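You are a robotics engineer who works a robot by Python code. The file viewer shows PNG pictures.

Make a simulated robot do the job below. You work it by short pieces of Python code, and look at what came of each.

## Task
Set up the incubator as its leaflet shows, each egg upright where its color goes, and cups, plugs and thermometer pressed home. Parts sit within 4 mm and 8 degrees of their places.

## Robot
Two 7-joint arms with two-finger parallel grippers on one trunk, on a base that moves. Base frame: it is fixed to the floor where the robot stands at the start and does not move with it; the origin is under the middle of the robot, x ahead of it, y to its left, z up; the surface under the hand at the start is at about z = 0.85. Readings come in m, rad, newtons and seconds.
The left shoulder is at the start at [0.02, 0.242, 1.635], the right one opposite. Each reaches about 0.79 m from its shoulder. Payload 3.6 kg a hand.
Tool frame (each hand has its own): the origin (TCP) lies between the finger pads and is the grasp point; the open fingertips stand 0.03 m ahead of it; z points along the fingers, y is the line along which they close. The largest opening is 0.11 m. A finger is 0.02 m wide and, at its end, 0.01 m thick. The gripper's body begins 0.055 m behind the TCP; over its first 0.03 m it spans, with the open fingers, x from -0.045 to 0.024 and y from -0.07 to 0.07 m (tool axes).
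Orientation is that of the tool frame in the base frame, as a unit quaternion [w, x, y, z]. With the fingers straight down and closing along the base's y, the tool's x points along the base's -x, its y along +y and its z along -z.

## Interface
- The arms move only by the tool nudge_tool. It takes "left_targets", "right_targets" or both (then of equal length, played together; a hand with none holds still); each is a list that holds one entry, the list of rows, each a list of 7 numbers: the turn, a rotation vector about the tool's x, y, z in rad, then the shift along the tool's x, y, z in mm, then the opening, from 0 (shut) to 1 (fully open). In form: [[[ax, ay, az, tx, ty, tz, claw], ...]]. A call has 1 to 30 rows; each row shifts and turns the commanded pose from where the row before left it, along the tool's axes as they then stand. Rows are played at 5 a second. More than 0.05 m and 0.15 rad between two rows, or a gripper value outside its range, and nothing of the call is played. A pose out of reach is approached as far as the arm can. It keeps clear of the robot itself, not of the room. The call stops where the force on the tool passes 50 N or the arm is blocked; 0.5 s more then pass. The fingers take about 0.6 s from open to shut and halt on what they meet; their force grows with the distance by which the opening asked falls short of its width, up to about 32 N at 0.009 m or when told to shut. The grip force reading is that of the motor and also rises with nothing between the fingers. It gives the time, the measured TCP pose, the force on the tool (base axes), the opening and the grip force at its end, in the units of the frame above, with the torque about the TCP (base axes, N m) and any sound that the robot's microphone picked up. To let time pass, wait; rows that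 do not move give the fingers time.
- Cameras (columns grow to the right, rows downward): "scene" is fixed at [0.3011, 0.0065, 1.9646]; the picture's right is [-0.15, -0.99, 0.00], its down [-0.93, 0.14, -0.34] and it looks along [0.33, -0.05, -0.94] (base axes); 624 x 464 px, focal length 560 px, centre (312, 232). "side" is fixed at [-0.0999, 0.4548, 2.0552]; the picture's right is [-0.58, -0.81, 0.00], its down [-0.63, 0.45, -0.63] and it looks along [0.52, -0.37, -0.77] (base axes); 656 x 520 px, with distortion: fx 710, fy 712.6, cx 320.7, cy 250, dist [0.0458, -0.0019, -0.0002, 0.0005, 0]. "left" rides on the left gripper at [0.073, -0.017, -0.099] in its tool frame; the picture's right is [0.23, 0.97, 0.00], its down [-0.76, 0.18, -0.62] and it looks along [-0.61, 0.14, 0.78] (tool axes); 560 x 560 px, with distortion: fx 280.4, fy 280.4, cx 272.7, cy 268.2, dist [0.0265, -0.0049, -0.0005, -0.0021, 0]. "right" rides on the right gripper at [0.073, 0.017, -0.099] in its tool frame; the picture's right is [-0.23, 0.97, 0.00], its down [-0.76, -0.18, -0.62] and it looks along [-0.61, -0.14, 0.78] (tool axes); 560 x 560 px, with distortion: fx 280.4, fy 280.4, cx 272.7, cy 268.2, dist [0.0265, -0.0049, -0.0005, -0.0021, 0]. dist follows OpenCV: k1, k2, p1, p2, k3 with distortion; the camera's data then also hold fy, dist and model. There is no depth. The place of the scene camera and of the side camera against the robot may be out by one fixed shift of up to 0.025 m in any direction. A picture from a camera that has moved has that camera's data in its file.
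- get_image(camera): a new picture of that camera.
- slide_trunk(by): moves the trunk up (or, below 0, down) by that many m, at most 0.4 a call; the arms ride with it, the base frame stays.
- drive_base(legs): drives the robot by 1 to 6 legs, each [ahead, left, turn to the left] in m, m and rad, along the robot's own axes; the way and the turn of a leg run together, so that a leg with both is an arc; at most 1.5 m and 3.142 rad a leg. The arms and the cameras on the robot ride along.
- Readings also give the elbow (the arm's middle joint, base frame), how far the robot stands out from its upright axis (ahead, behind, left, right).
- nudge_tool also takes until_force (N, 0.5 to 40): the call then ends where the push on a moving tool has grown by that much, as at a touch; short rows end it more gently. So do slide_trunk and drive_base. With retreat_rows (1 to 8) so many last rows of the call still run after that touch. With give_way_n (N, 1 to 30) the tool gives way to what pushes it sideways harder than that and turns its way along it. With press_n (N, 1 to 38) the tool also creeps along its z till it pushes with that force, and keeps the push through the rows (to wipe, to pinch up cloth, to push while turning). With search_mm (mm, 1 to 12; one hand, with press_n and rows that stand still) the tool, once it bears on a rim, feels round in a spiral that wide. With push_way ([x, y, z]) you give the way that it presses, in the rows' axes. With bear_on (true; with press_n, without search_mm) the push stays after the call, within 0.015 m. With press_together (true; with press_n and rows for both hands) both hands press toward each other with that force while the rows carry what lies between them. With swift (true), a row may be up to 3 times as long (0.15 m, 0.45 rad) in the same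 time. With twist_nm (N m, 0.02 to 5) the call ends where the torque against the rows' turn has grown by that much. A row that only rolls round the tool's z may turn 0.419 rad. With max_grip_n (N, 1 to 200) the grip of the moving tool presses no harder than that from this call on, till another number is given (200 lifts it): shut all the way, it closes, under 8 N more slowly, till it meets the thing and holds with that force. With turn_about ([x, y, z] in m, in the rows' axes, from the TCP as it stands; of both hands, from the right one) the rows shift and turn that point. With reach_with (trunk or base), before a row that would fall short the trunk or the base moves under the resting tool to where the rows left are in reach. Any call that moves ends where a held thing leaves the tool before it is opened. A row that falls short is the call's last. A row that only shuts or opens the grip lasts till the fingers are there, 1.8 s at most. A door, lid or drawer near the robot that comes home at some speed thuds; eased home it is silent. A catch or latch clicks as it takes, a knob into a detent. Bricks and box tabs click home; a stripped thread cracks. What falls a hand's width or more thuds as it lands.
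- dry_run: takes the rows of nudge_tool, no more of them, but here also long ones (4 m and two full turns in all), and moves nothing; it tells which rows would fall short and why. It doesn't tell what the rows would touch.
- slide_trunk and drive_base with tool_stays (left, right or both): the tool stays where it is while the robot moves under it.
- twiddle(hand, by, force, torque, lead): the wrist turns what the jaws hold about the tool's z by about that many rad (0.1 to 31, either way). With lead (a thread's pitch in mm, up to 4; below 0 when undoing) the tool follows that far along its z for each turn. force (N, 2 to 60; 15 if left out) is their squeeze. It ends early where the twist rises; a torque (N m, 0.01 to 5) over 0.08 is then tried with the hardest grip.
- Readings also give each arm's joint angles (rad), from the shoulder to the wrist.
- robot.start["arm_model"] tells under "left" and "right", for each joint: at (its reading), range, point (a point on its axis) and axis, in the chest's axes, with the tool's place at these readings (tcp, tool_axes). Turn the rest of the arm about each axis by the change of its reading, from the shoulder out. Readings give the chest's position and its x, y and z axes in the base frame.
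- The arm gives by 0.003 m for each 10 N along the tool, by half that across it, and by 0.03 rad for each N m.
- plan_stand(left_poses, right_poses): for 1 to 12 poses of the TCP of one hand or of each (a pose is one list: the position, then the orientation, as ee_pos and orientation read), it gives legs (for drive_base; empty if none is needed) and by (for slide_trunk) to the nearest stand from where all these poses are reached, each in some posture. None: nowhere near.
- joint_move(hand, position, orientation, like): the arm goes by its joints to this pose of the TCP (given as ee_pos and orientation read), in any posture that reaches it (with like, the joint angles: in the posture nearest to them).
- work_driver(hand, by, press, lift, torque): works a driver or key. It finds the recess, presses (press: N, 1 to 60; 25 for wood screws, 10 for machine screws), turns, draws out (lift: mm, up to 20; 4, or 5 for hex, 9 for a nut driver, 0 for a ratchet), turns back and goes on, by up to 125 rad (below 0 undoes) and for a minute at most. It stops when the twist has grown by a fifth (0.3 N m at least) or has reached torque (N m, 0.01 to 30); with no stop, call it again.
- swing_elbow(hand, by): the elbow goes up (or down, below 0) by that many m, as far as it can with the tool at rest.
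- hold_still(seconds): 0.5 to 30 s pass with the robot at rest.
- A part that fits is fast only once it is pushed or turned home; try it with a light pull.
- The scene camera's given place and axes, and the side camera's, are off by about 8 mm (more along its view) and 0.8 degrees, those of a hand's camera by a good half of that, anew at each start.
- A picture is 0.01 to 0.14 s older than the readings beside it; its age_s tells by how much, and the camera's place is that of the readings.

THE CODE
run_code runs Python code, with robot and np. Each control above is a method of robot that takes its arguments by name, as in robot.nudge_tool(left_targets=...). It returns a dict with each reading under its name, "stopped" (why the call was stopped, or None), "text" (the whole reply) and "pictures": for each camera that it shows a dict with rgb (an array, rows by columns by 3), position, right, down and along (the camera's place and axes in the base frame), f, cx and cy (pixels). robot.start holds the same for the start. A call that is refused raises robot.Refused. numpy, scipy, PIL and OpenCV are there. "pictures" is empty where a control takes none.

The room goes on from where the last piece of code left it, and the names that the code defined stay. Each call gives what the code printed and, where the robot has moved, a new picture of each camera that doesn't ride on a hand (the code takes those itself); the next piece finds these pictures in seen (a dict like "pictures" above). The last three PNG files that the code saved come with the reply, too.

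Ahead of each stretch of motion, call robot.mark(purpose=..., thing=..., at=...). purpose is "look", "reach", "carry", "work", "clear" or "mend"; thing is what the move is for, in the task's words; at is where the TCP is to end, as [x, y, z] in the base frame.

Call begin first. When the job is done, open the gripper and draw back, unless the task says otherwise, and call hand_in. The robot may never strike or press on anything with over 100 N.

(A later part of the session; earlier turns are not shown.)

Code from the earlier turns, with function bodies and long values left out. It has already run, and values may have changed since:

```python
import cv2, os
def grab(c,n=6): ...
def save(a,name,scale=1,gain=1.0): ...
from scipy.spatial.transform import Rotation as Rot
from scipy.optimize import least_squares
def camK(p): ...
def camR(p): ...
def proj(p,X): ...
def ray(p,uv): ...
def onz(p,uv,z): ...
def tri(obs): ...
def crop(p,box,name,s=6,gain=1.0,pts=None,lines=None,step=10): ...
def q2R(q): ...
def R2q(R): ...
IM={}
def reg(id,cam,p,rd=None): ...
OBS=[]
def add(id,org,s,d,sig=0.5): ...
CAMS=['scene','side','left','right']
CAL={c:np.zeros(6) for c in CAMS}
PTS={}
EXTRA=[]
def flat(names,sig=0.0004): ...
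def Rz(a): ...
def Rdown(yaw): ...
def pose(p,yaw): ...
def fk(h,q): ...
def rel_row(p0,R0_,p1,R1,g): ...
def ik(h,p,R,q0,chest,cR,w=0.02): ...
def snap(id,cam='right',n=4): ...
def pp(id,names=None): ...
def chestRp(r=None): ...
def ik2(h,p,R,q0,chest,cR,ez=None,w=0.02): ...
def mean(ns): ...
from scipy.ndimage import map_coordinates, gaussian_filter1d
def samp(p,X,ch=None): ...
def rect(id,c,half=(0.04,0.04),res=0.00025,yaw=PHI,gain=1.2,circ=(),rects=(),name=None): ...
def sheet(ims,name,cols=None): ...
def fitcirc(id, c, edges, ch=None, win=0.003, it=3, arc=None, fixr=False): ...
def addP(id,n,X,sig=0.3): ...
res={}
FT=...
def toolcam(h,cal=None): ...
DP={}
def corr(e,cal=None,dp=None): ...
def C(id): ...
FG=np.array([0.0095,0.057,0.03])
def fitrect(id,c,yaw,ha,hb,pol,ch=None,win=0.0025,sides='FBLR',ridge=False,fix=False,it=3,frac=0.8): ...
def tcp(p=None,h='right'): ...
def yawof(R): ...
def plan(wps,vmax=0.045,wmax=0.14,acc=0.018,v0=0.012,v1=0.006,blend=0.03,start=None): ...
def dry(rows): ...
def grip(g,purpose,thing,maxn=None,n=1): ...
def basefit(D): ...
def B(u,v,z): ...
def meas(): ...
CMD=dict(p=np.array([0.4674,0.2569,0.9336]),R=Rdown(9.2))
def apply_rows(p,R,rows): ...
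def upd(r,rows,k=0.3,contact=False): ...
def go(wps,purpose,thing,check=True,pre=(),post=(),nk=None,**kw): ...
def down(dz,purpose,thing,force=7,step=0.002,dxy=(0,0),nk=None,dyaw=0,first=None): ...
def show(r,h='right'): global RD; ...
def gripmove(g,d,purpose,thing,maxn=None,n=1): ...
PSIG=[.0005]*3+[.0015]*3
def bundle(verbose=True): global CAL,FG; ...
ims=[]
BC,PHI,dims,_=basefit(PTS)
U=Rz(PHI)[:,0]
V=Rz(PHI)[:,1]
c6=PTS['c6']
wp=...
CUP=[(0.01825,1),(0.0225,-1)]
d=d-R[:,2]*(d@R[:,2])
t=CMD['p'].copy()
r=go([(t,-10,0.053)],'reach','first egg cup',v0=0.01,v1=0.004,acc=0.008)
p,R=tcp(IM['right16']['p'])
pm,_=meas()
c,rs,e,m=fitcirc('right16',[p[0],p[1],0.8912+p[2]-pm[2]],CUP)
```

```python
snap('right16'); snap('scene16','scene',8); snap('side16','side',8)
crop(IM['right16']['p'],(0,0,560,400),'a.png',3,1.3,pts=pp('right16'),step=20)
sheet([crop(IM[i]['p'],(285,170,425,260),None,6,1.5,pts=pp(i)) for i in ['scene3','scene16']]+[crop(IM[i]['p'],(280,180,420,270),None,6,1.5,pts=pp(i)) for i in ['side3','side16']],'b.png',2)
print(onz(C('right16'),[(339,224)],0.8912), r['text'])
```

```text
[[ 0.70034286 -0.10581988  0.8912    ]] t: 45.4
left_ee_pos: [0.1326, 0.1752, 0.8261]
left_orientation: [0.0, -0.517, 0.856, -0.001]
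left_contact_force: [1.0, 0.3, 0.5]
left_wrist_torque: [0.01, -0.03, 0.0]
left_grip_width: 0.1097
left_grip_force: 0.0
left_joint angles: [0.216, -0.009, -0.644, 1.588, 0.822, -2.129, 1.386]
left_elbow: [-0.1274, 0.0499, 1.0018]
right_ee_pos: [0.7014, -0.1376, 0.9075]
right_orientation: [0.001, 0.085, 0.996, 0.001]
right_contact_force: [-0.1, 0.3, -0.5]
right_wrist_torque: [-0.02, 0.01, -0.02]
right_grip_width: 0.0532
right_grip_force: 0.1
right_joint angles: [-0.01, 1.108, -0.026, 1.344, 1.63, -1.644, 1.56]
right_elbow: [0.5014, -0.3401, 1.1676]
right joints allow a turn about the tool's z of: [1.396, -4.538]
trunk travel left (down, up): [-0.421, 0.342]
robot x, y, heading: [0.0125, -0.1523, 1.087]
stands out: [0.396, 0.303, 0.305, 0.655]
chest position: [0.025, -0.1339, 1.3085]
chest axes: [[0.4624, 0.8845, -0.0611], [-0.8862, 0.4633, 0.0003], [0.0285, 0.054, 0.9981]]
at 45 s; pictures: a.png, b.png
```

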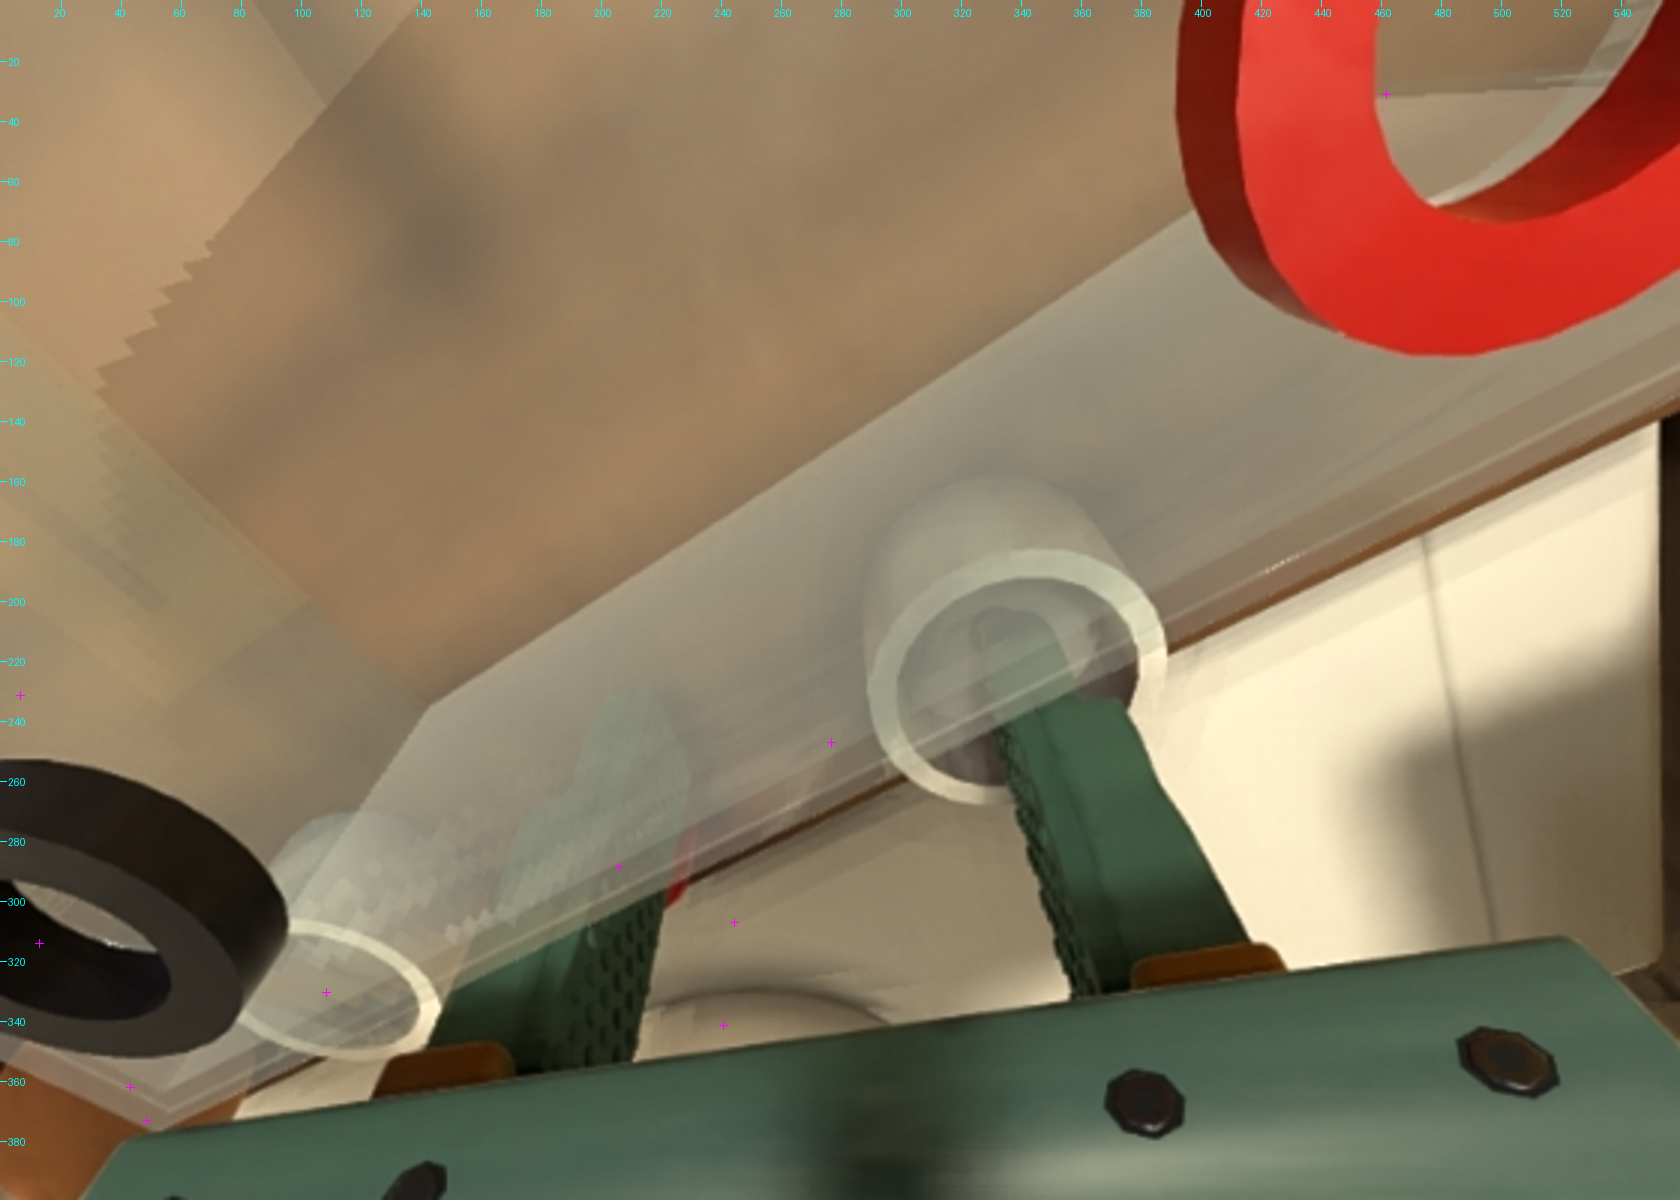

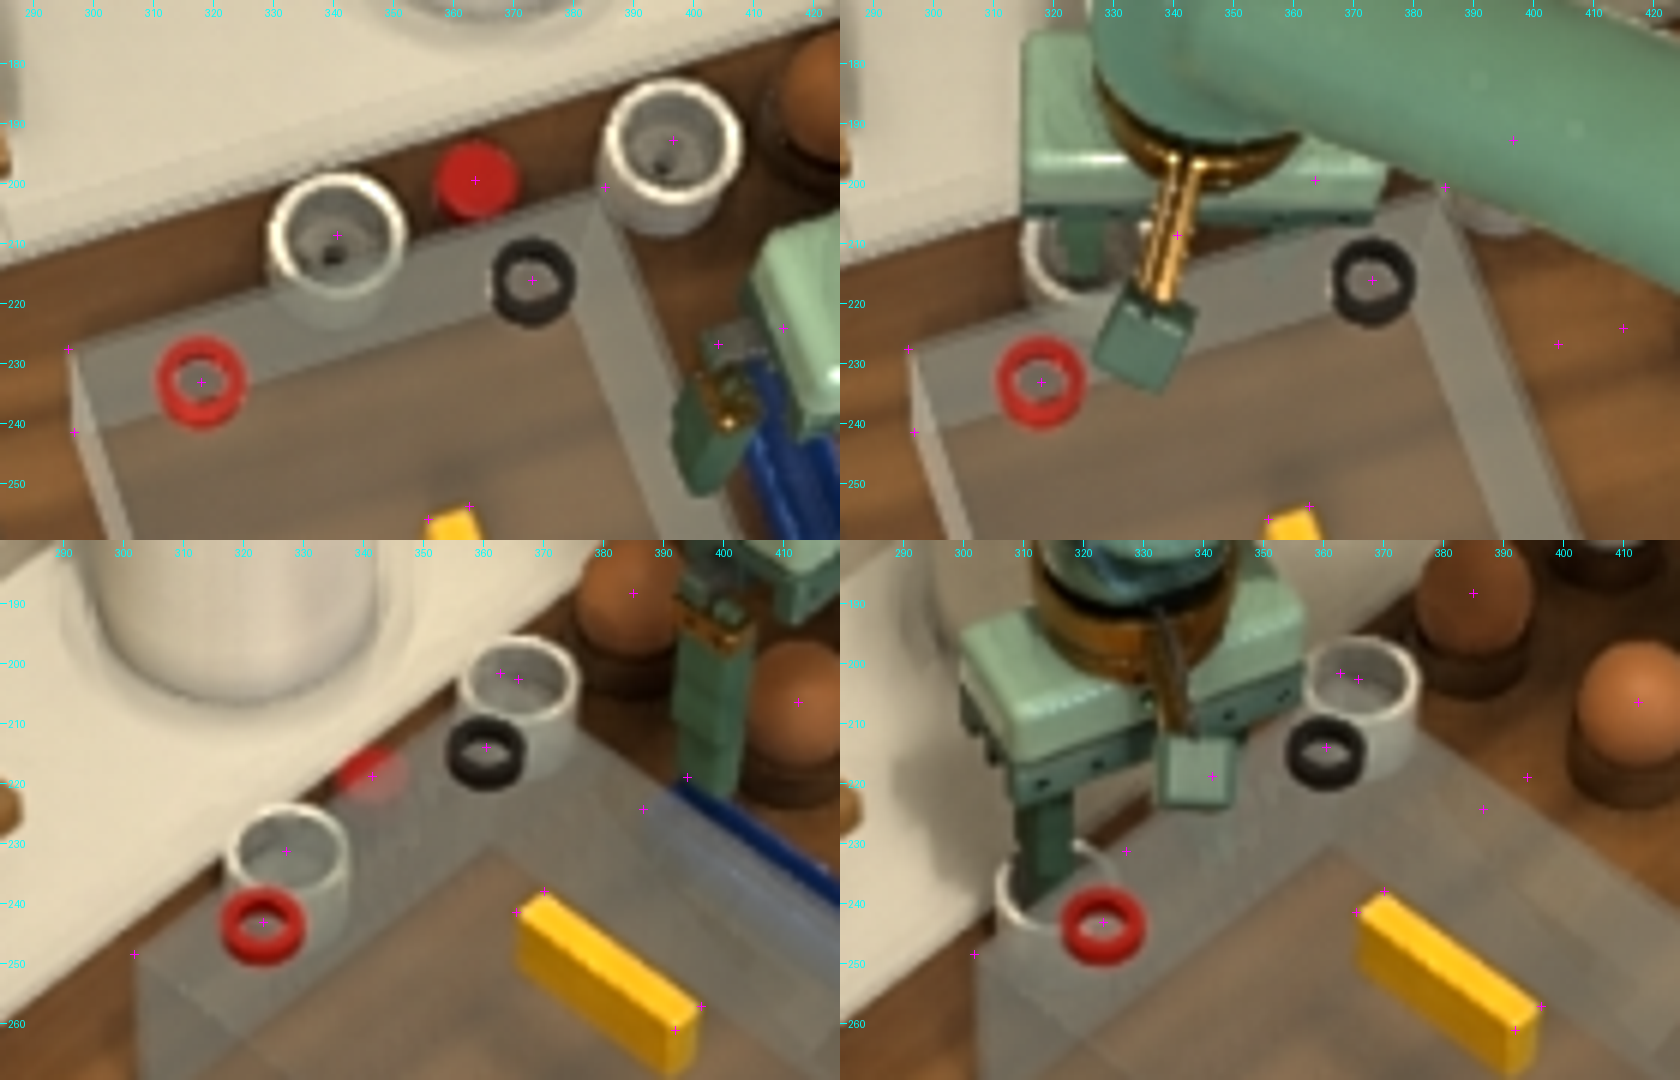

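```python
c,rs,e,m=fitcirc('right16',[0.7003,-0.1058,0.8912],CUP); print(c,rs,e,m); c6n=c.copy()
a=crop(IM['scene16']['p'],(250,150,390,240),None,6,1.5); b=crop(IM['side16']['p'],(240,170,380,280),None,6,1.5)
cc=crop(IM['right2']['p'],(420,150,560,260),None,6,1.2); d=crop(IM['right1']['p'],(70,170,210,280),None,6,1.2)
sheet([a,b,cc,d],'a.png',2)
```

```text
[ 0.7032308  -0.10704092  0.8912    ] [0.01847663 0.02260498] 0.04977089163810122 97
at 45 s; pictures: a.png
```

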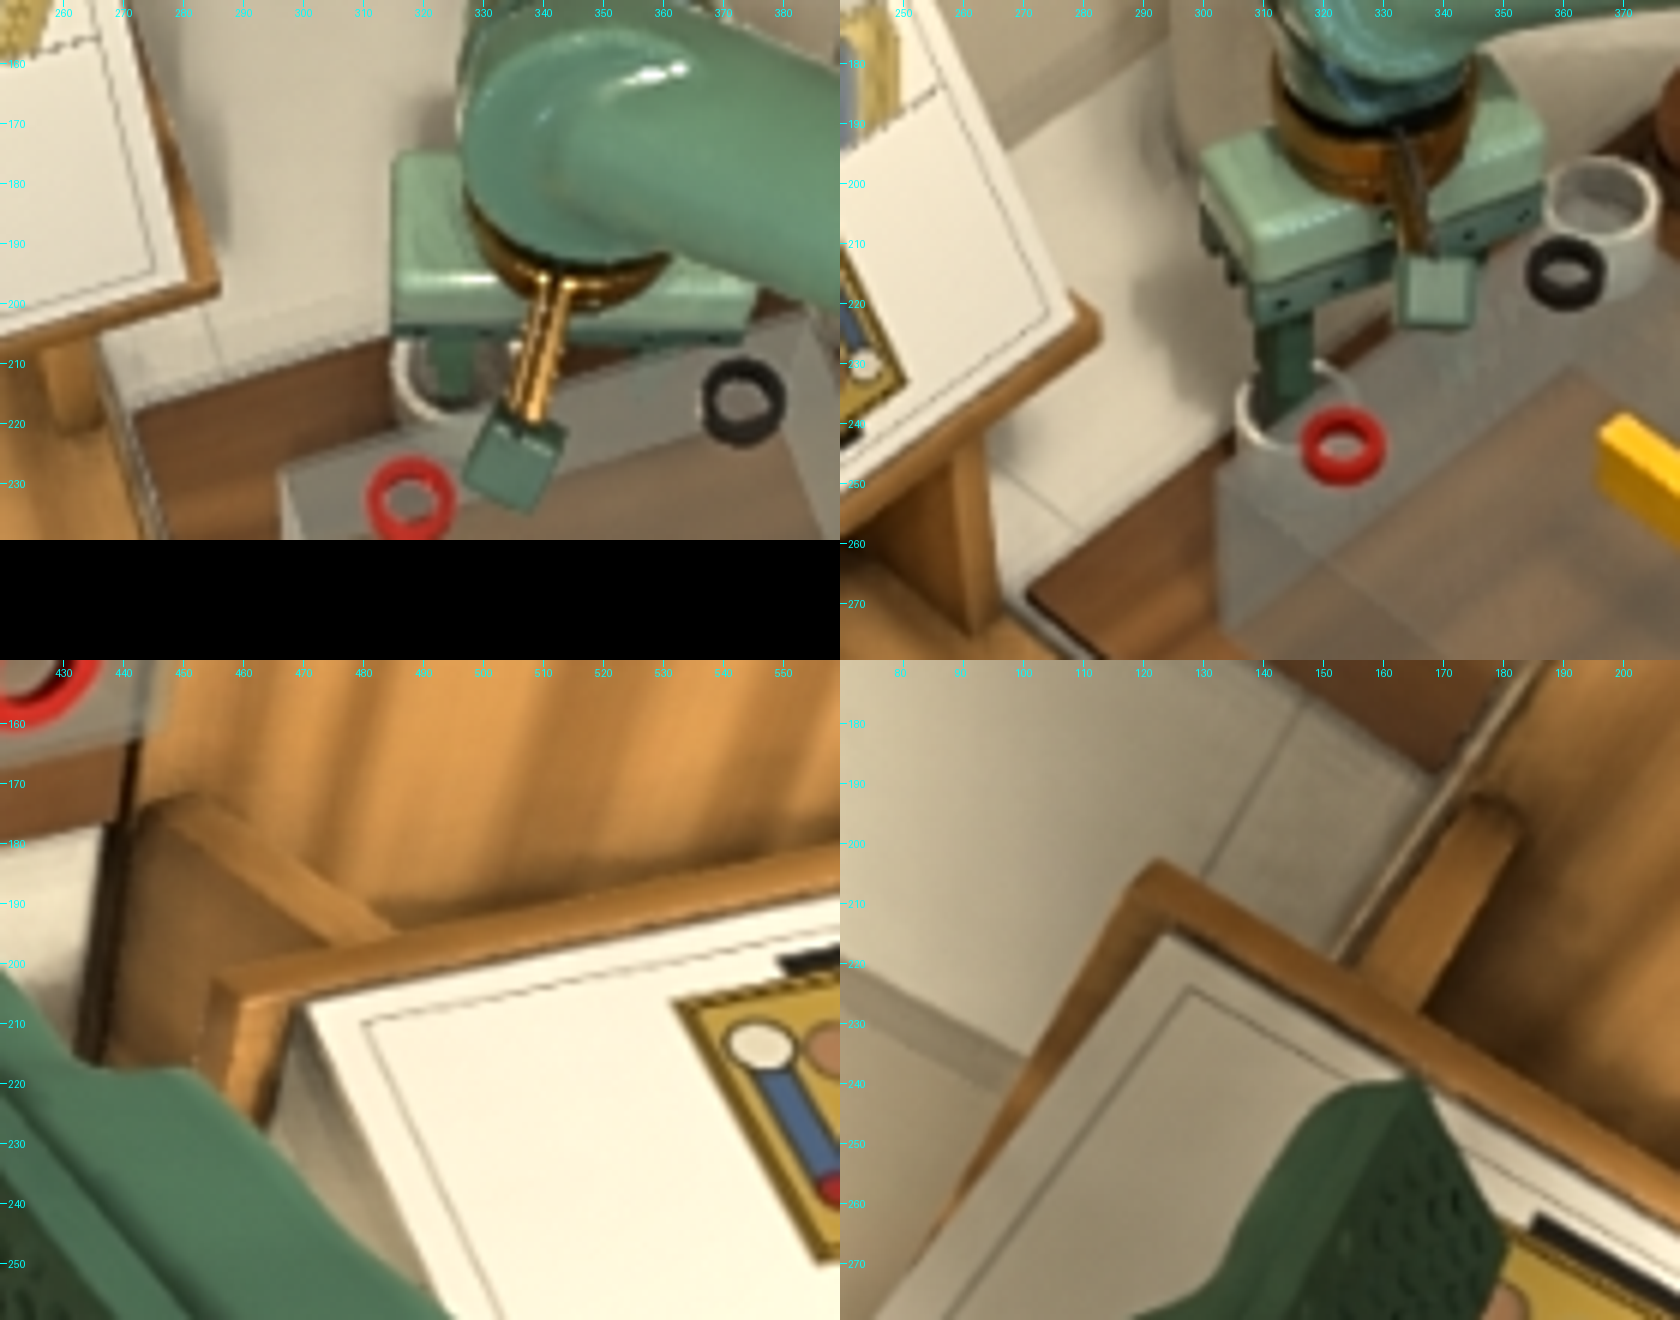

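```python
p,R=tcp(IM['right16']['p']); t=CMD['p']+(c6n-p); p0=CMD['p'].copy()
wp=[([p0[0],p0[1],0.942],-10,0.053),([t[0],t[1],0.942],-2,0.058),([t[0],t[1],0.907],-2,0.058)]
r=go(wp,'mend','first egg cup (it stands 3 cm from where it was)',blend=0.01,vmax=0.016,wmax=0.1,v0=0.008,v1=0.005,acc=0.006)
snap('right17'); p,R=tcp(IM['right17']['p']); pm,_=meas()
c,rs,e,m=fitcirc('right17',[p[0],p[1],0.8912+p[2]-pm[2]],CUP); print('in hand',R.T@(c-p)*1000,rs,e,m)
crop(IM['right17']['p'],(100,100,460,400),'a.png',3,1.4,step=20)
```

```text
t 47.4 stop None | p [0.7052, -0.1044, 0.9069] F [0.1, 0.2, 0.3] T [0.02, 0.0, 0.0] w 0.0584 gf 0.1 q [0.18, 1.04, -0.13, 1.27, 1.59, -1.72, 1.45] elb [0.506, -0.308, 1.15]
   meas [ 0.7047 -0.1049  0.9069] yaw -1.93 tilt [-0.19 -0.09] | cmd est [ 0.7038 -0.1058  0.907 ] -1.98
in hand [ 1.36177765 -1.8609033  15.73933604] [0.018568   0.02276823] 0.05213684989565509 116
at 47 s; pictures: scene, side, a.png
```

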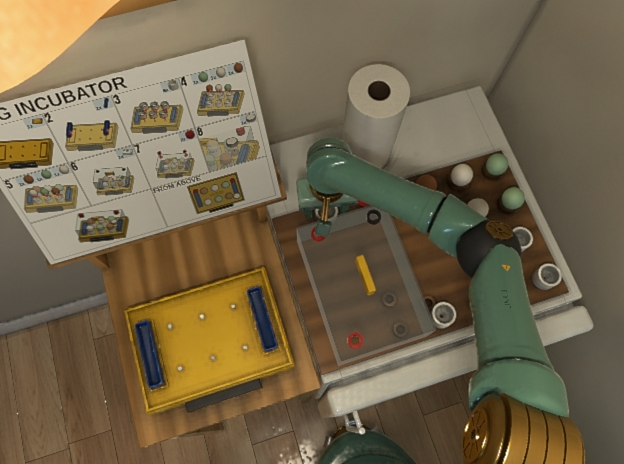

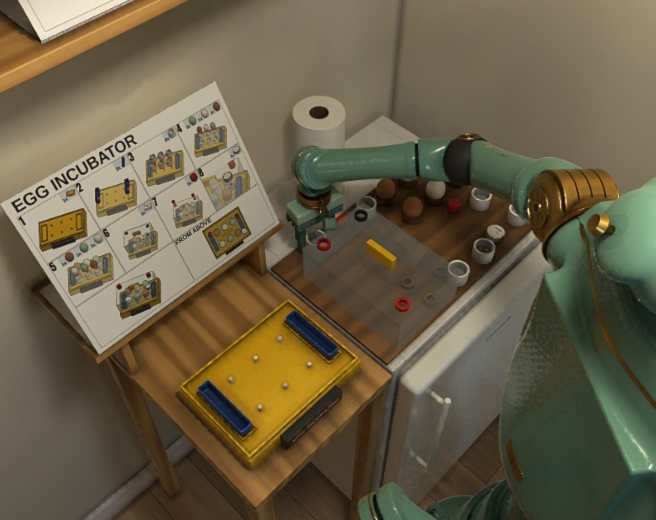

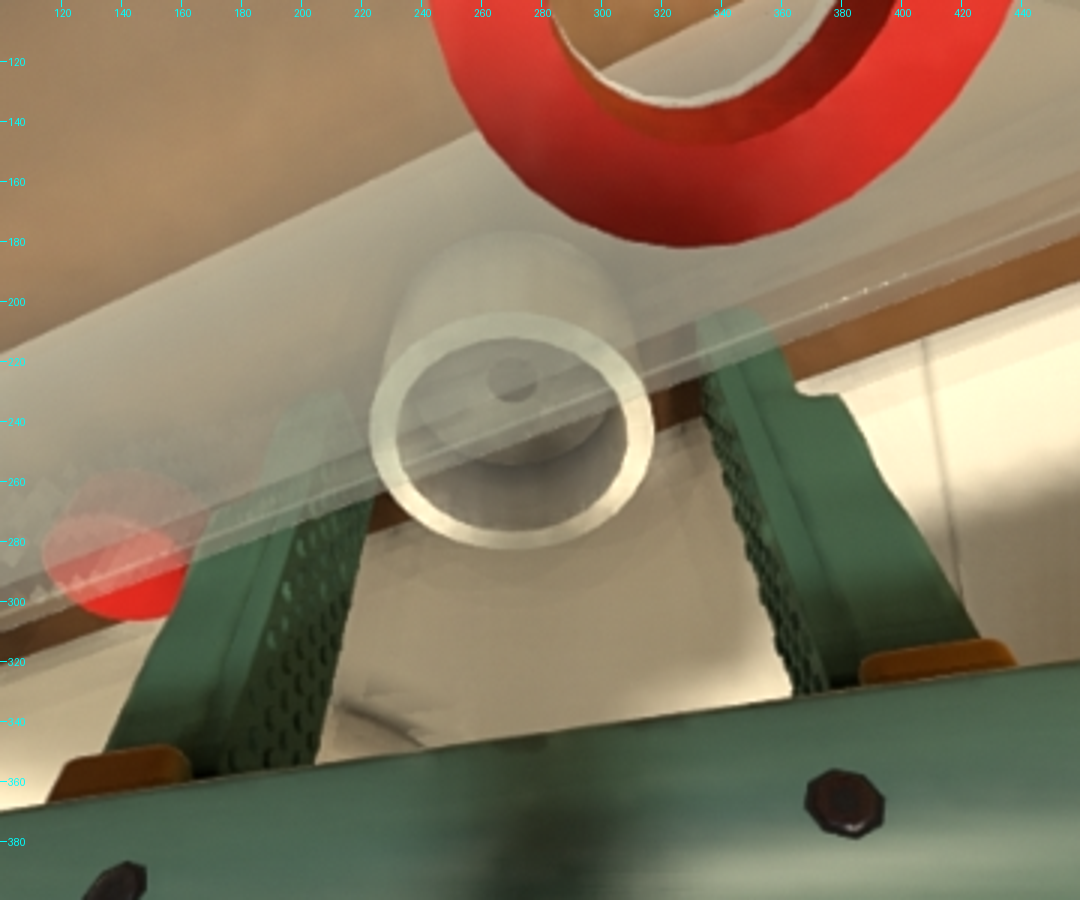

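```python
RM=0.02043
def cupfit(id,guess,win=0.003):
    """3D centre of a cup rim from its known radius"""
    p=C(id); c=np.array(guess,float)
    for k in range(2):
        c,rs,e,m=fitcirc(id,c,CUP,win=win if k==0 else 0.0015)
        c=p['position']+(c-p['position'])*RM/rs.mean()
    return c,e,m
def inhand_cup(id,zoff=0.016):
    p,R=tcp(IM[id]['p']); c,e,m=cupfit(id,p+R@[0,0,zoff]); o=R.T@(c-p); print('cup in hand mm',(o*1000).round(2),'res',round(e,2),m); return o
r=gripmove(0,None,'reach','first egg cup',200)
snap('right18'); off=inhand_cup('right18')
def peg(n): 
    return B({'B':0.04,'F':-0.04}[n[0]],{'L':0.061,'M':0,'R':-0.061}[n[1]],0.9008)
yaw=85; t=peg('BL')-Rdown(yaw)@[off[0],off[1],0]; t[2]=0.96
p=CMD['p']
wp=[([p[0],p[1],1.03],None,None),([0.6,-0.03,1.03],30,None),([t[0],t[1],1.0],yaw,None),(t,yaw,None)]
rows,Q=plan(wp,start=(CMD['p'],CMD['R']),blend=0.02); print(Q.round(3),dry(rows))
```

```text
t 48.4 stop None | p [0.7054, -0.1048, 0.9073] F [-0.1, -0.4, 1.5] T [-0.05, 0.01, 0.0] w 0.0428 gf 32.3 q [0.18, 1.04, -0.13, 1.27, 1.6, -1.72, 1.45] elb [0.506, -0.308, 1.15]
   right_mean force : [-0.03, -0.15, 1.02]
   meas [ 0.7048 -0.1054  0.9064] yaw -1.91 tilt [-0.29 -0.15] | cmd est [ 0.7041 -0.1057  0.9068] -1.96
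cup in hand mm [ 2.3   0.36 14.76] res 0.08 123
[[ 0.704 -0.106  0.918 -1.959  0.   ]
 [ 0.704 -0.106  0.948 -1.959  0.   ]
 [ 0.704 -0.106  0.991 -1.959  0.   ]
 [ 0.696 -0.1    1.029  0.527  0.   ]
 [ 0.671 -0.081  1.03   8.303  0.   ]
 [ 0.645 -0.063  1.03  16.078  0.   ]
 [ 0.62  -0.045  1.03  23.853  0.   ]
 [ 0.598 -0.022  1.029 31.628  0.   ]
 [ 0.586  0.013  1.025 39.404  0.   ]
 [ 0.574  0.048  1.021 47.179  0.   ]
 [ 0.562  0.084  1.016 54.954  0.   ]
 [ 0.55   0.119  1.012 62.729  0.   ]
 [ 0.538  0.155  1.008 70.505  0.   ]
 [ 0.526  0.19   1.004 78.28   0.   ]
 [ 0.516  0.22   0.989 84.765  0.   ]
 [ 0.515  0.221  0.966 85.     0.   ]
 [ 0.515  0.221  0.96  85.     0.   ]] every row is in reach
at 48 s; pictures: scene, side
```

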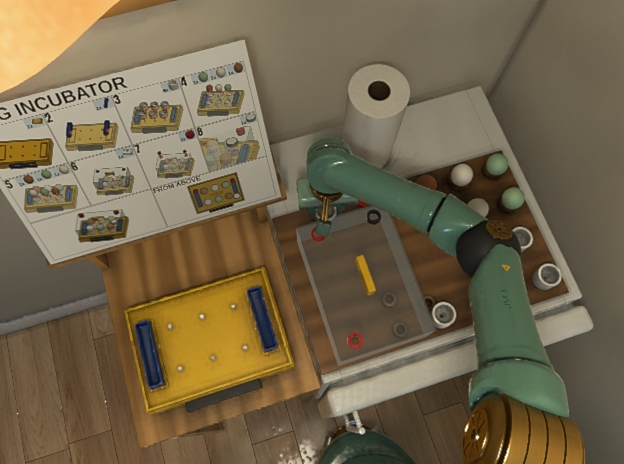

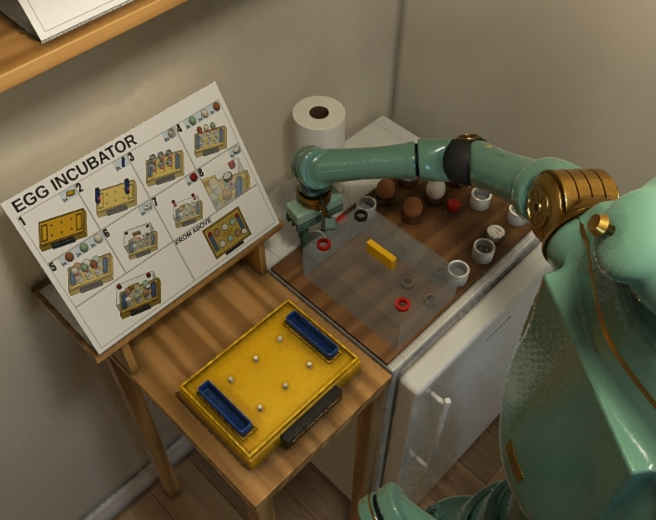

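```python
wp[-1]=([t[0],t[1],0.955],yaw,None)
r=go(wp,'carry','first egg cup',blend=0.02)
snap('right19'); off=inhand_cup('right19')
def pegfit(id,n,show_=None):
    # centroid of the pale peg against the centroid of its modelled outline
    p=C(id); P=peg(n); A=np.radians(np.arange(0,360,10)); D=np.c_[np.cos(A),np.sin(A),0*A]
    def outline(P):
        X=np.r_[P+D*0.003,P+D*0.004-[0,0,0.001],P+D*0.004-[0,0,0.0092]]
        return cv2.convexHull(proj(p,X).astype(np.float32))[:,0]
    H=outline(P); x0,y0=(H.min(0)-9).astype(int); x1,y1=(H.max(0)+10).astype(int)
    if x0<0 or y0<0 or x1>559 or y1>559: return None
    a=cv2.resize(p['rgb'][y0:y1,x0:x1].astype(np.float32),None,fx=4,fy=4,interpolation=cv2.INTER_CUBIC)
    ch=a[...,2]/(a[...,0]+1); m=((ch>0.42)&(a[...,0]>a[...,1]*0.97)).astype(np.uint8)
    k,lab,st,cen=cv2.connectedComponentsWithStats(m)
    if k<2: return None
    j=1+st[1:,4].argmax(); c=(cen[j]+0.5)/4-0.5+[x0,y0]
    M=cv2.moments(H); c0=np.array([M['m10'],M['m01']])/M['m00']; ratio=st[j,4]/16/M['m00']
    Pn=onz(p,proj(p,P)+(c-c0),P[2])[0]
    if show_ is not None: show_.append(crop(p,(x0,y0,x1,y1),None,8,1.0,lines=[list(outline(Pn))+[outline(Pn)[0]]],step=1000))
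    return Pn-P,ratio
ims=[]
for n in ['BL','BM','BR','FL','FM','FR']:
    o=pegfit('right19',n,ims); print(n,o and ((o[0]*1000).round(2),round(o[1],2)))
for id in ['right6','right13']:
  for n in ['BL','BM','BR','FL','FM','FR']:
    o=pegfit(id,n); print(id,n,o and ((o[0]*1000).round(2),round(o[1],2)))
sheet(ims,'b.png')
crop(IM['right19']['p'],(0,0,560,400),'a.png',3,1.0,pts=pp('right19'),step=20)
```

```text
t 52.4 stop None | p [0.5155, 0.2212, 0.9541] F [0.0, 0.4, 0.3] T [0.0, -0.04, -0.03] w 0.0428 gf 31.8 q [0.91, 0.36, -0.59, 1.08, 1.39, -2.12, 0.63] elb [0.443, -0.06, 1.125]
   meas [0.5143 0.2215 0.9548] yaw 85.03 tilt [ 0.16 -0.05] | cmd est [0.5151 0.2211 0.9549] 85.01
cup in hand mm [ 2.5   0.43 14.24] res 0.06 69
BL (array([-0.34,  0.11,  0.  ]), np.float64(5.0))
BM (array([-0.14,  0.72,  0.  ]), np.float64(0.99))
BR None
FL (array([-2.64,  2.02,  0.  ]), np.float64(0.82))
FM None
FR None
right6 BL (array([-12.29,  -1.75,   0.  ]), np.float64(0.02))
right6 BM (array([ 1.23, -1.03,  0.  ]), np.float64(0.94))
right6 BR (array([ 1.66, -1.73,  0.  ]), np.float64(0.78))
right6 FL (array([ 0.29, -0.59,  0.  ]), np.float64(0.92))
right6 FM (array([ 0.28, -0.92,  0.  ]), np.float64(0.93))
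right6 FR None
right13 BL None
right13 BM (array([1.21, 1.34, 0.  ]), np.float64(1.01))
right13 BR (array([2.23, 1.68, 0.  ]), np.float64(0.63))
right13 FL None
right13 FM (array([0.15, 1.31, 0.  ]), np.float64(0.94))
right13 FR (array([0.32, 0.61, 0.  ]), np.float64(0.95))
at 52 s; pictures: scene, side, b.png, a.png
```

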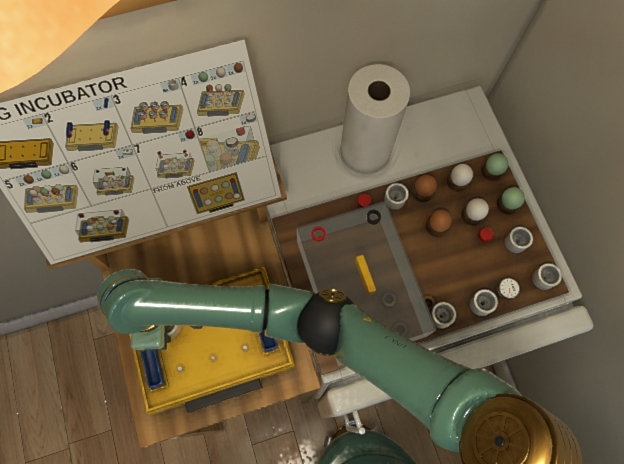

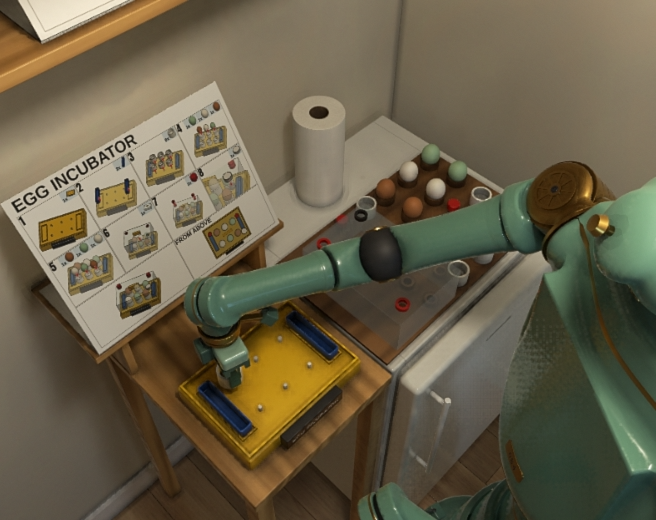

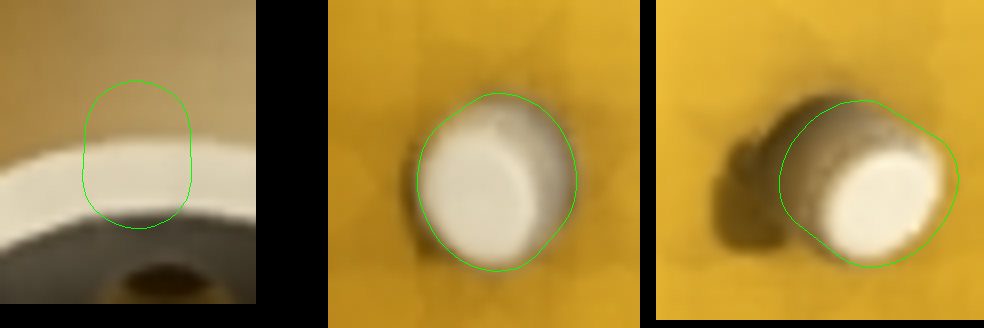

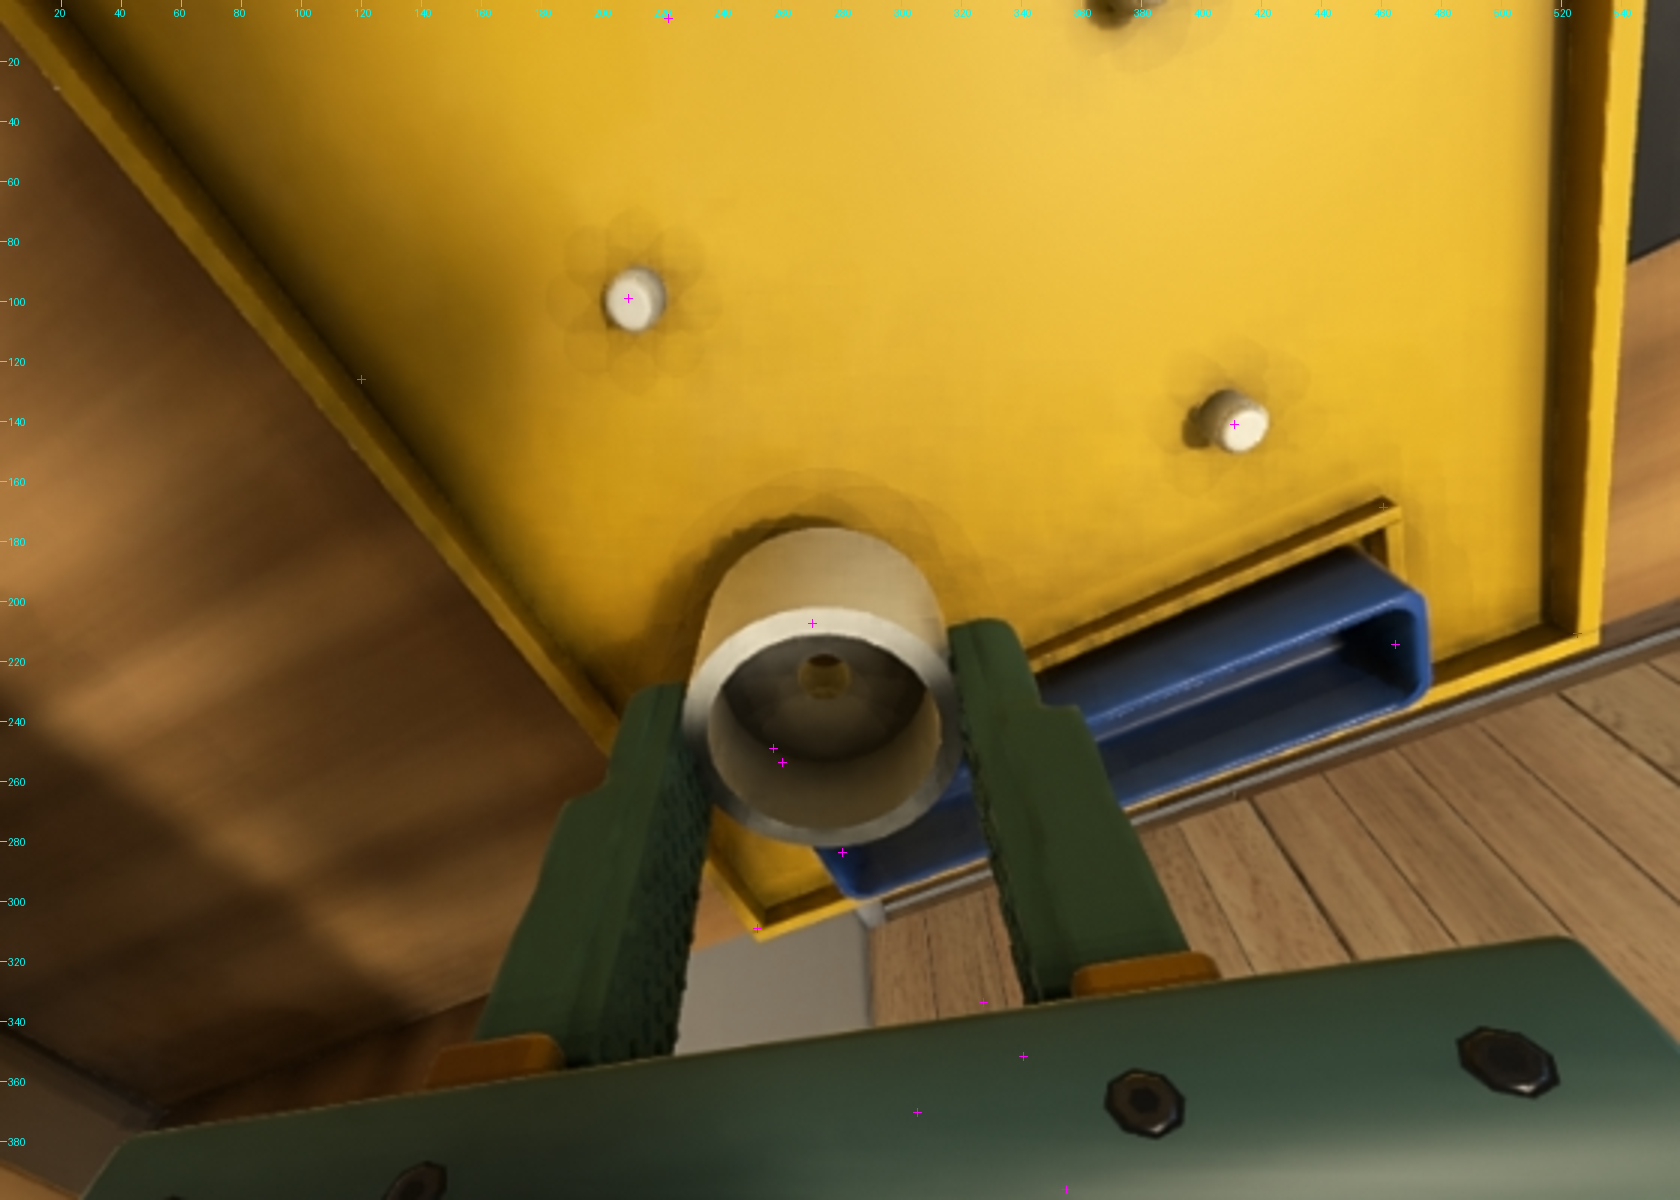

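```python
def edgepts(p,X,N,ch,pol,win,minstr=1.0):
    t=np.arange(-win,win+1e-6,0.0001)
    Y=X[:,None,:]+t[None,:,None]*N[:,None,:]
    v=samp(p,Y,ch); ok=~np.isnan(v).any(1); v=np.nan_to_num(v)
    g=gaussian_filter1d(v,3,axis=1,order=1,mode='nearest'); g=np.abs(g) if pol==0 else g*pol
    m=g.argmax(1); s=g.max(1); ok&=(m>1)&(m<len(t)-2)&(s>minstr)
    return ok,Y[np.arange(len(X)),m],s
def green(p,X):
    uv=proj(p,X); a=p['rgb']
    out=np.zeros(len(X),bool)
    for dx,dy in [(0,0),(5,0),(-5,0),(0,5),(0,-5)]:
        u=np.clip(uv[:,0]+dx,0,559).astype(int); v=np.clip(uv[:,1]+dy,0,559).astype(int); c=a[v,u]
        out|=(c[:,1]>c[:,0]*1.02)|(c[:,2]>c[:,0])
    out|=uv[:,1]>(385-uv[:,0]*0.14-8)
    return out
RIM=dict(ho=(0.0960,0.1358),hi=(0.0910,0.1308),z=0.8985)
def basefeats(p,pegs,cups=(),rim=True):
    F=[]
    for n in pegs:
        P=peg(n); d=P-p['position']; a0=np.arctan2(d[1],d[0]); A=a0+np.radians(np.arange(-85,86,10)); D=np.c_[np.cos(A),np.sin(A),0*A]
        F.append(('peg'+n,P-[0,0,0.0008]+D*0.0039,D,(0,0,1),-1))
    for n in cups:
        P=peg(n); P[2]=CUPZ; A=np.radians(np.arange(0,360,10)); D=np.c_[np.cos(A),np.sin(A),0*A]
        F.append(('cup'+n,P+D*0.0183,D,None,1)); F.append(('cup'+n,P+D*0.02255,D,(0,0,1),-1))
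    if rim:
        for nm,N,T,k in [('B',U,V,0),('F',-U,V,0),('L',V,U,1),('R',-V,U,1)]:
            l=RIM['hi'][1-k]-0.006; ss=np.arange(-l,l,0.006)
            for h,pol in [('hi',1),('ho',-1)]:
                X=B(0,0,RIM['z'])+N*RIM[h][k]+ss[:,None]*T; F.append(('rim'+nm+h,X,np.tile(N,(len(X),1)),None,pol))
    return F
def localize(id,F,draw=None,held=None,verbose=True):
    p0=corr(IM[id]); x=np.zeros(6); R0c=camR(p0)
    def cam(x):
        p=dict(p0); p['position']=p0['position']+x[:3]; p['right'],p['down'],p['along']=(Rot.from_rotvec(x[3:]).as_matrix()@R0c).T; return p
    for win in [0.0025,0.0015,0.001]:
        p=cam(x); Xs=[];Ns=[];UV=[];nm=[]
        for name,X,N,ch,pol in F:
            fr=((X-p['position'])@p['along'])>0.02
            if fr.sum()==0: continue
            X=X[fr];N=N[fr]
            ok,Y,s=edgepts(p,X,N,ch,pol,win); ok&=~green(p,X)
            if held is not None: ok&=np.array([cv2.pointPolygonTest(held,tuple(map(float,q)),True)<-4 for q in proj(p,X)])
            if ok.sum()<3: continue
            Xs.append(X[ok]);Ns.append(N[ok]);UV.append(proj(p,Y[ok])); nm+=[name]*ok.sum()
        Xs=np.concatenate(Xs);Ns=np.concatenate(Ns);UV=np.concatenate(UV); nm=np.array(nm)
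        def err(x):
            p=cam(x); v=ray(p,UV); t=(Xs[:,2]-p['position'][2])/v[:,2]; Y=p['position']+v*t[:,None]
            return ((Y-Xs)*Ns).sum(1)*1000
        s=least_squares(lambda x:np.r_[err(x)/0.5,x[:3]/0.0012,x[3:]/0.002],x,loss='cauchy',f_scale=1.0,x_scale=0.001); x=s.x
    e=err(x)
    if verbose: print('loc',id,(x[:3]*1000).round(2),np.degrees(x[3:]).round(2),{k:(int((nm==k).sum()),round(float(np.median(e[nm==k])),2)) for k in sorted(set(nm))})
    p=cam(x)
    if draw: crop(p,(0,0,560,400),draw,3,1.0,pts=UV[np.abs(e)<0.5],step=50)
    return p
def heldhull(id,off,r,z0,z1):
    p,R=tcp(IM[id]['p']); A=np.radians(np.arange(0,360,15)); D=np.c_[np.cos(A),np.sin(A),0*A]*r
    X=np.r_[D+[off[0],off[1],z0],D+[off[0],off[1],z1]]@R.T+p
    return cv2.convexHull(proj(corr(IM[id]),X).astype(np.float32))
CUPZ=0.922
def toolfrom(pc):
    tc=toolcam('right'); R=camR(pc)@camR(tc).T; return pc['position']-R@tc['position'],R
pc=localize('right19',basefeats(C('right19'),['BM','FL']),'a.png',heldhull('right19',off,0.023,0.014,0.046))
pt,Rt=toolfrom(pc); print(pt,'cup axis at bottom - peg',((pt+Rt@[off[0],off[1],0.0458])-peg('BL'))*1000)
for id,pg in [('right6',['FL','FM','BM','BR']),('right13',['FR','FM','BM','BR'])]: localize(id,basefeats(C(id),pg))
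```

```text
loc right19 [ 0.83 -0.25 -2.07] [-0.03 -0.02  0.02] {np.str_('pegBM'): (18, -0.05), np.str_('pegFL'): (18, -0.05), np.str_('rimBhi'): (23, 0.36), np.str_('rimBho'): (20, -0.55), np.str_('rimFhi'): (16, 0.17), np.str_('rimFho'): (8, -0.93), np.str_('rimLhi'): (6, 0.42), np.str_('rimLho'): (7, -0.43)}
[0.51397349 0.22154798 0.95343976] cup axis at bottom - peg [-1.38873476  0.29404432  6.84333772]
loc right6 [-0.37  0.22 -1.39] [-0.17 -0.15  0.03] {np.str_('pegBM'): (18, 0.26), np.str_('pegBR'): (18, 0.26), np.str_('pegFL'): (18, -0.38), np.str_('pegFM'): (18, -0.23), np.str_('rimBhi'): (24, -0.1), np.str_('rimBho'): (4, -0.69), np.str_('rimFhi'): (16, 0.05), np.str_('rimLhi'): (15, 0.42), np.str_('rimLho'): (13, -0.68), np.str_('rimRhi'): (6, -0.0), np.str_('rimRho'): (4, -0.61)}
loc right13 [ 0.12 -0.16 -2.09] [ 0.01 -0.24 -0.03] {np.str_('pegBM'): (18, 0.28), np.str_('pegBR'): (18, 0.26), np.str_('pegFM'): (18, -0.14), np.str_('pegFR'): (18, -0.19), np.str_('rimBhi'): (22, 0.26), np.str_('rimBho'): (20, -0.58), np.str_('rimFhi'): (3, 0.16), np.str_('rimRhi'): (15, 0.21), np.str_('rimRho'): (15, -0.78)}
at 52 s; pictures: a.png
```

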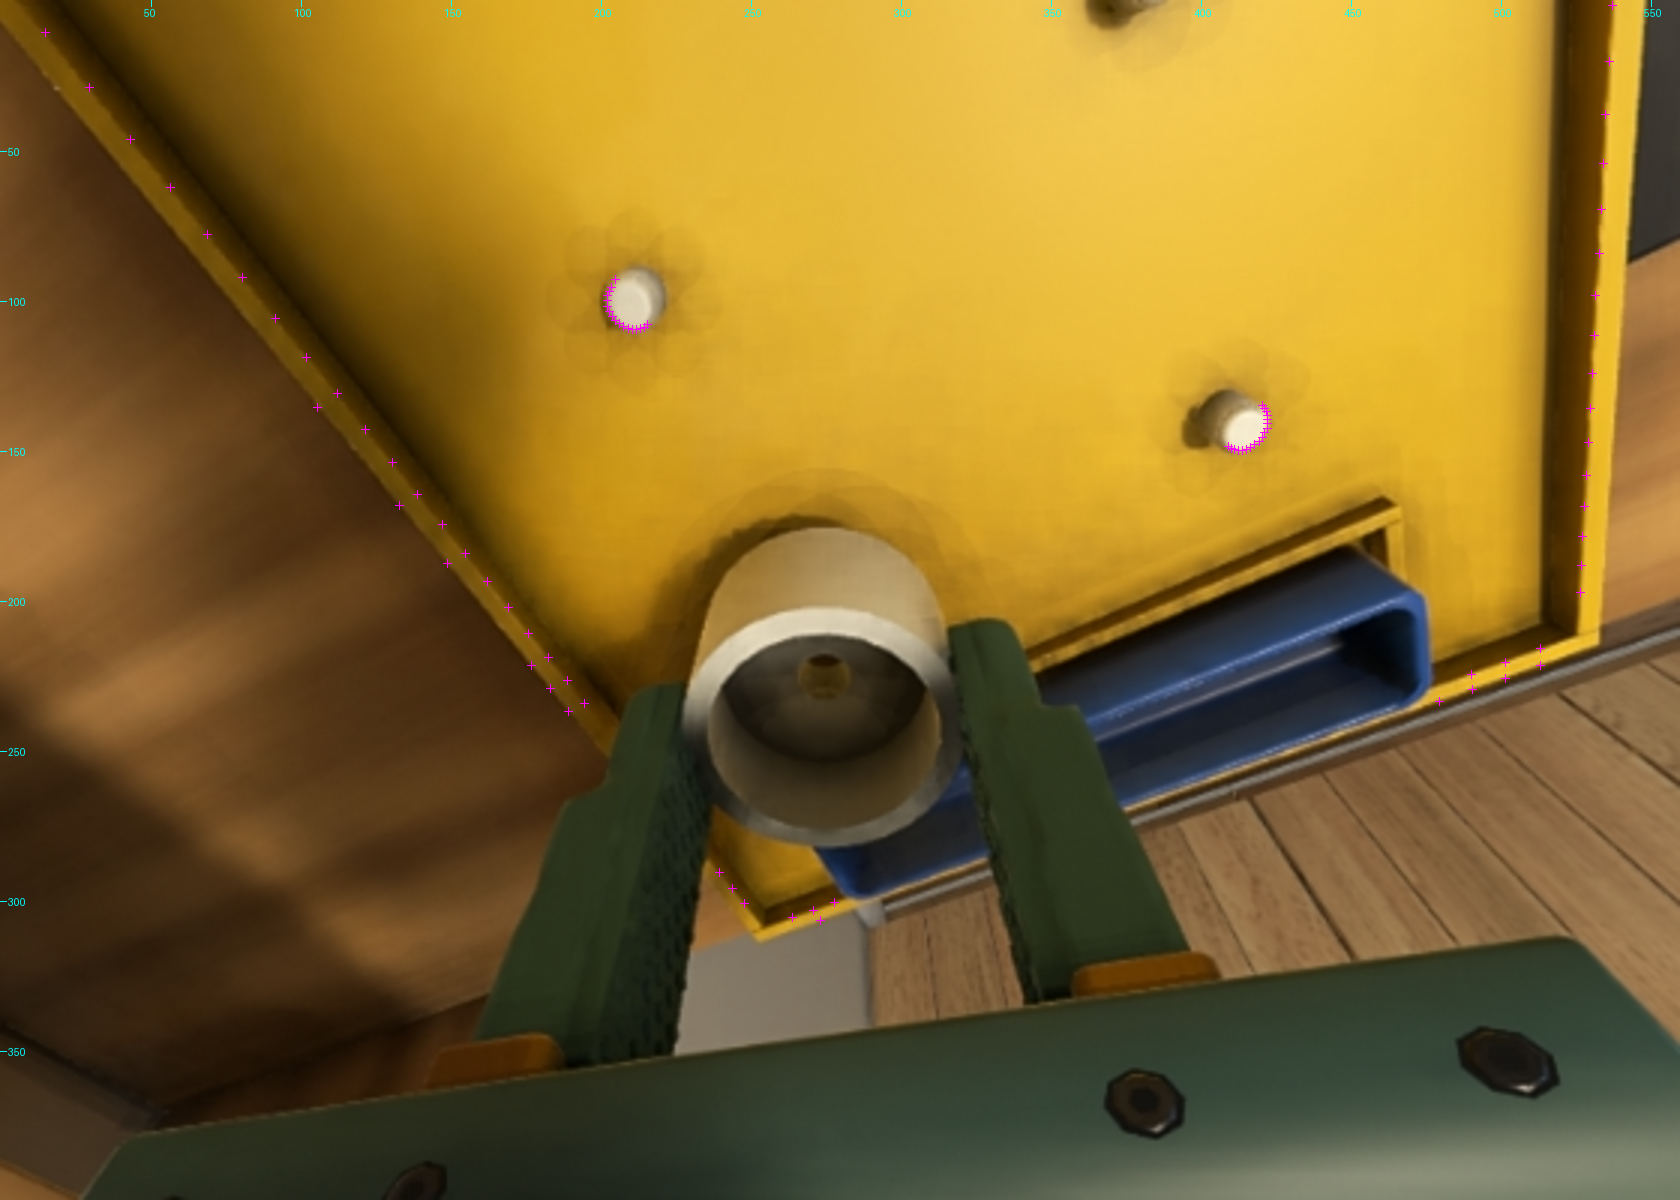

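```python
RIM.update(ho=(0.0953,0.1352),hi=(0.0913,0.1311),z=0.9002)
def peg(n): return B({'B':0.04,'F':-0.04}[n[0]],{'L':0.061,'M':0,'R':-0.061}[n[1]],0.9026)
CUPZ=0.9228
pc=localize('right19',basefeats(C('right19'),['BM','FL']),None,heldhull('right19',off,0.023,0.014,0.046))
pt,Rt=toolfrom(pc); e=(pt+Rt@[off[0],off[1],0.0458])-peg('BL'); print(pt,e*1000)
r=down(CMD['p'][2]-0.929,'work','first egg cup (press onto its peg)',force=22,step=0.003,dxy=-e[:2],first=[0.002,0.003])
snap('right20'); o2=inhand_cup('right20')
pc=localize('right20',basefeats(C('right20'),['BM','FL']),None,heldhull('right20',off,0.023,0.014,0.046)); pt,Rt=toolfrom(pc); print(pt,'rim',pt+Rt@o2,peg('BL'))
crop(IM['right20']['p'],(150,120,400,320),'a.png',5,1.4)
```

```text
loc right19 [ 0.91 -0.26 -0.24] [-0.08  0.05  0.05] {np.str_('pegBM'): (18, -0.15), np.str_('pegFL'): (18, 0.0), np.str_('rimBhi'): (23, -0.01), np.str_('rimBho'): (20, 0.01), np.str_('rimFhi'): (15, 0.1), np.str_('rimFho'): (16, -0.2), np.str_('rimLhi'): (6, 0.2), np.str_('rimLho'): (7, 0.09)}
[0.51391423 0.22146228 0.95518267] [-1.4977518   0.16969649  6.78899176]
t 55.0 stop stopped in row 9 (right hand): the force on the tool changed by as much as was asked; the  | p [0.5151, 0.221, 0.9386] F [-1.1, -3.7, 5.0] T [-0.18, 0.04, 0.02] w 0.0428 gf 32.1 q [0.91, 0.35, -0.6, 1.02, 1.34, -2.05, 0.57] elb [0.438, -0.056, 1.126]
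   heard : snap
   meas [0.515  0.2213 0.9386] yaw 84.97 tilt [ 0.27 -0.43] | cmd est [0.5166 0.221  0.9371] 85.01
cup in hand mm [ 2.22  0.38 14.74] res 0.05 80
loc right20 [ 0.86 -0.32  0.42] [-0.05  0.03  0.06] {np.str_('pegBM'): (18, -0.13), np.str_('pegFL'): (18, -0.02), np.str_('rimBhi'): (21, -0.02), np.str_('rimBho'): (18, 0.0), np.str_('rimFhi'): (3, -0.21), np.str_('rimLhi'): (6, 0.12), np.str_('rimLho'): (6, -0.03)}
[0.51558102 0.22119848 0.93899459] rim [0.51508172 0.21889469 0.92427213] [0.51486052 0.2187     0.9026    ]
at 55 s; pictures: scene, side, a.png
```

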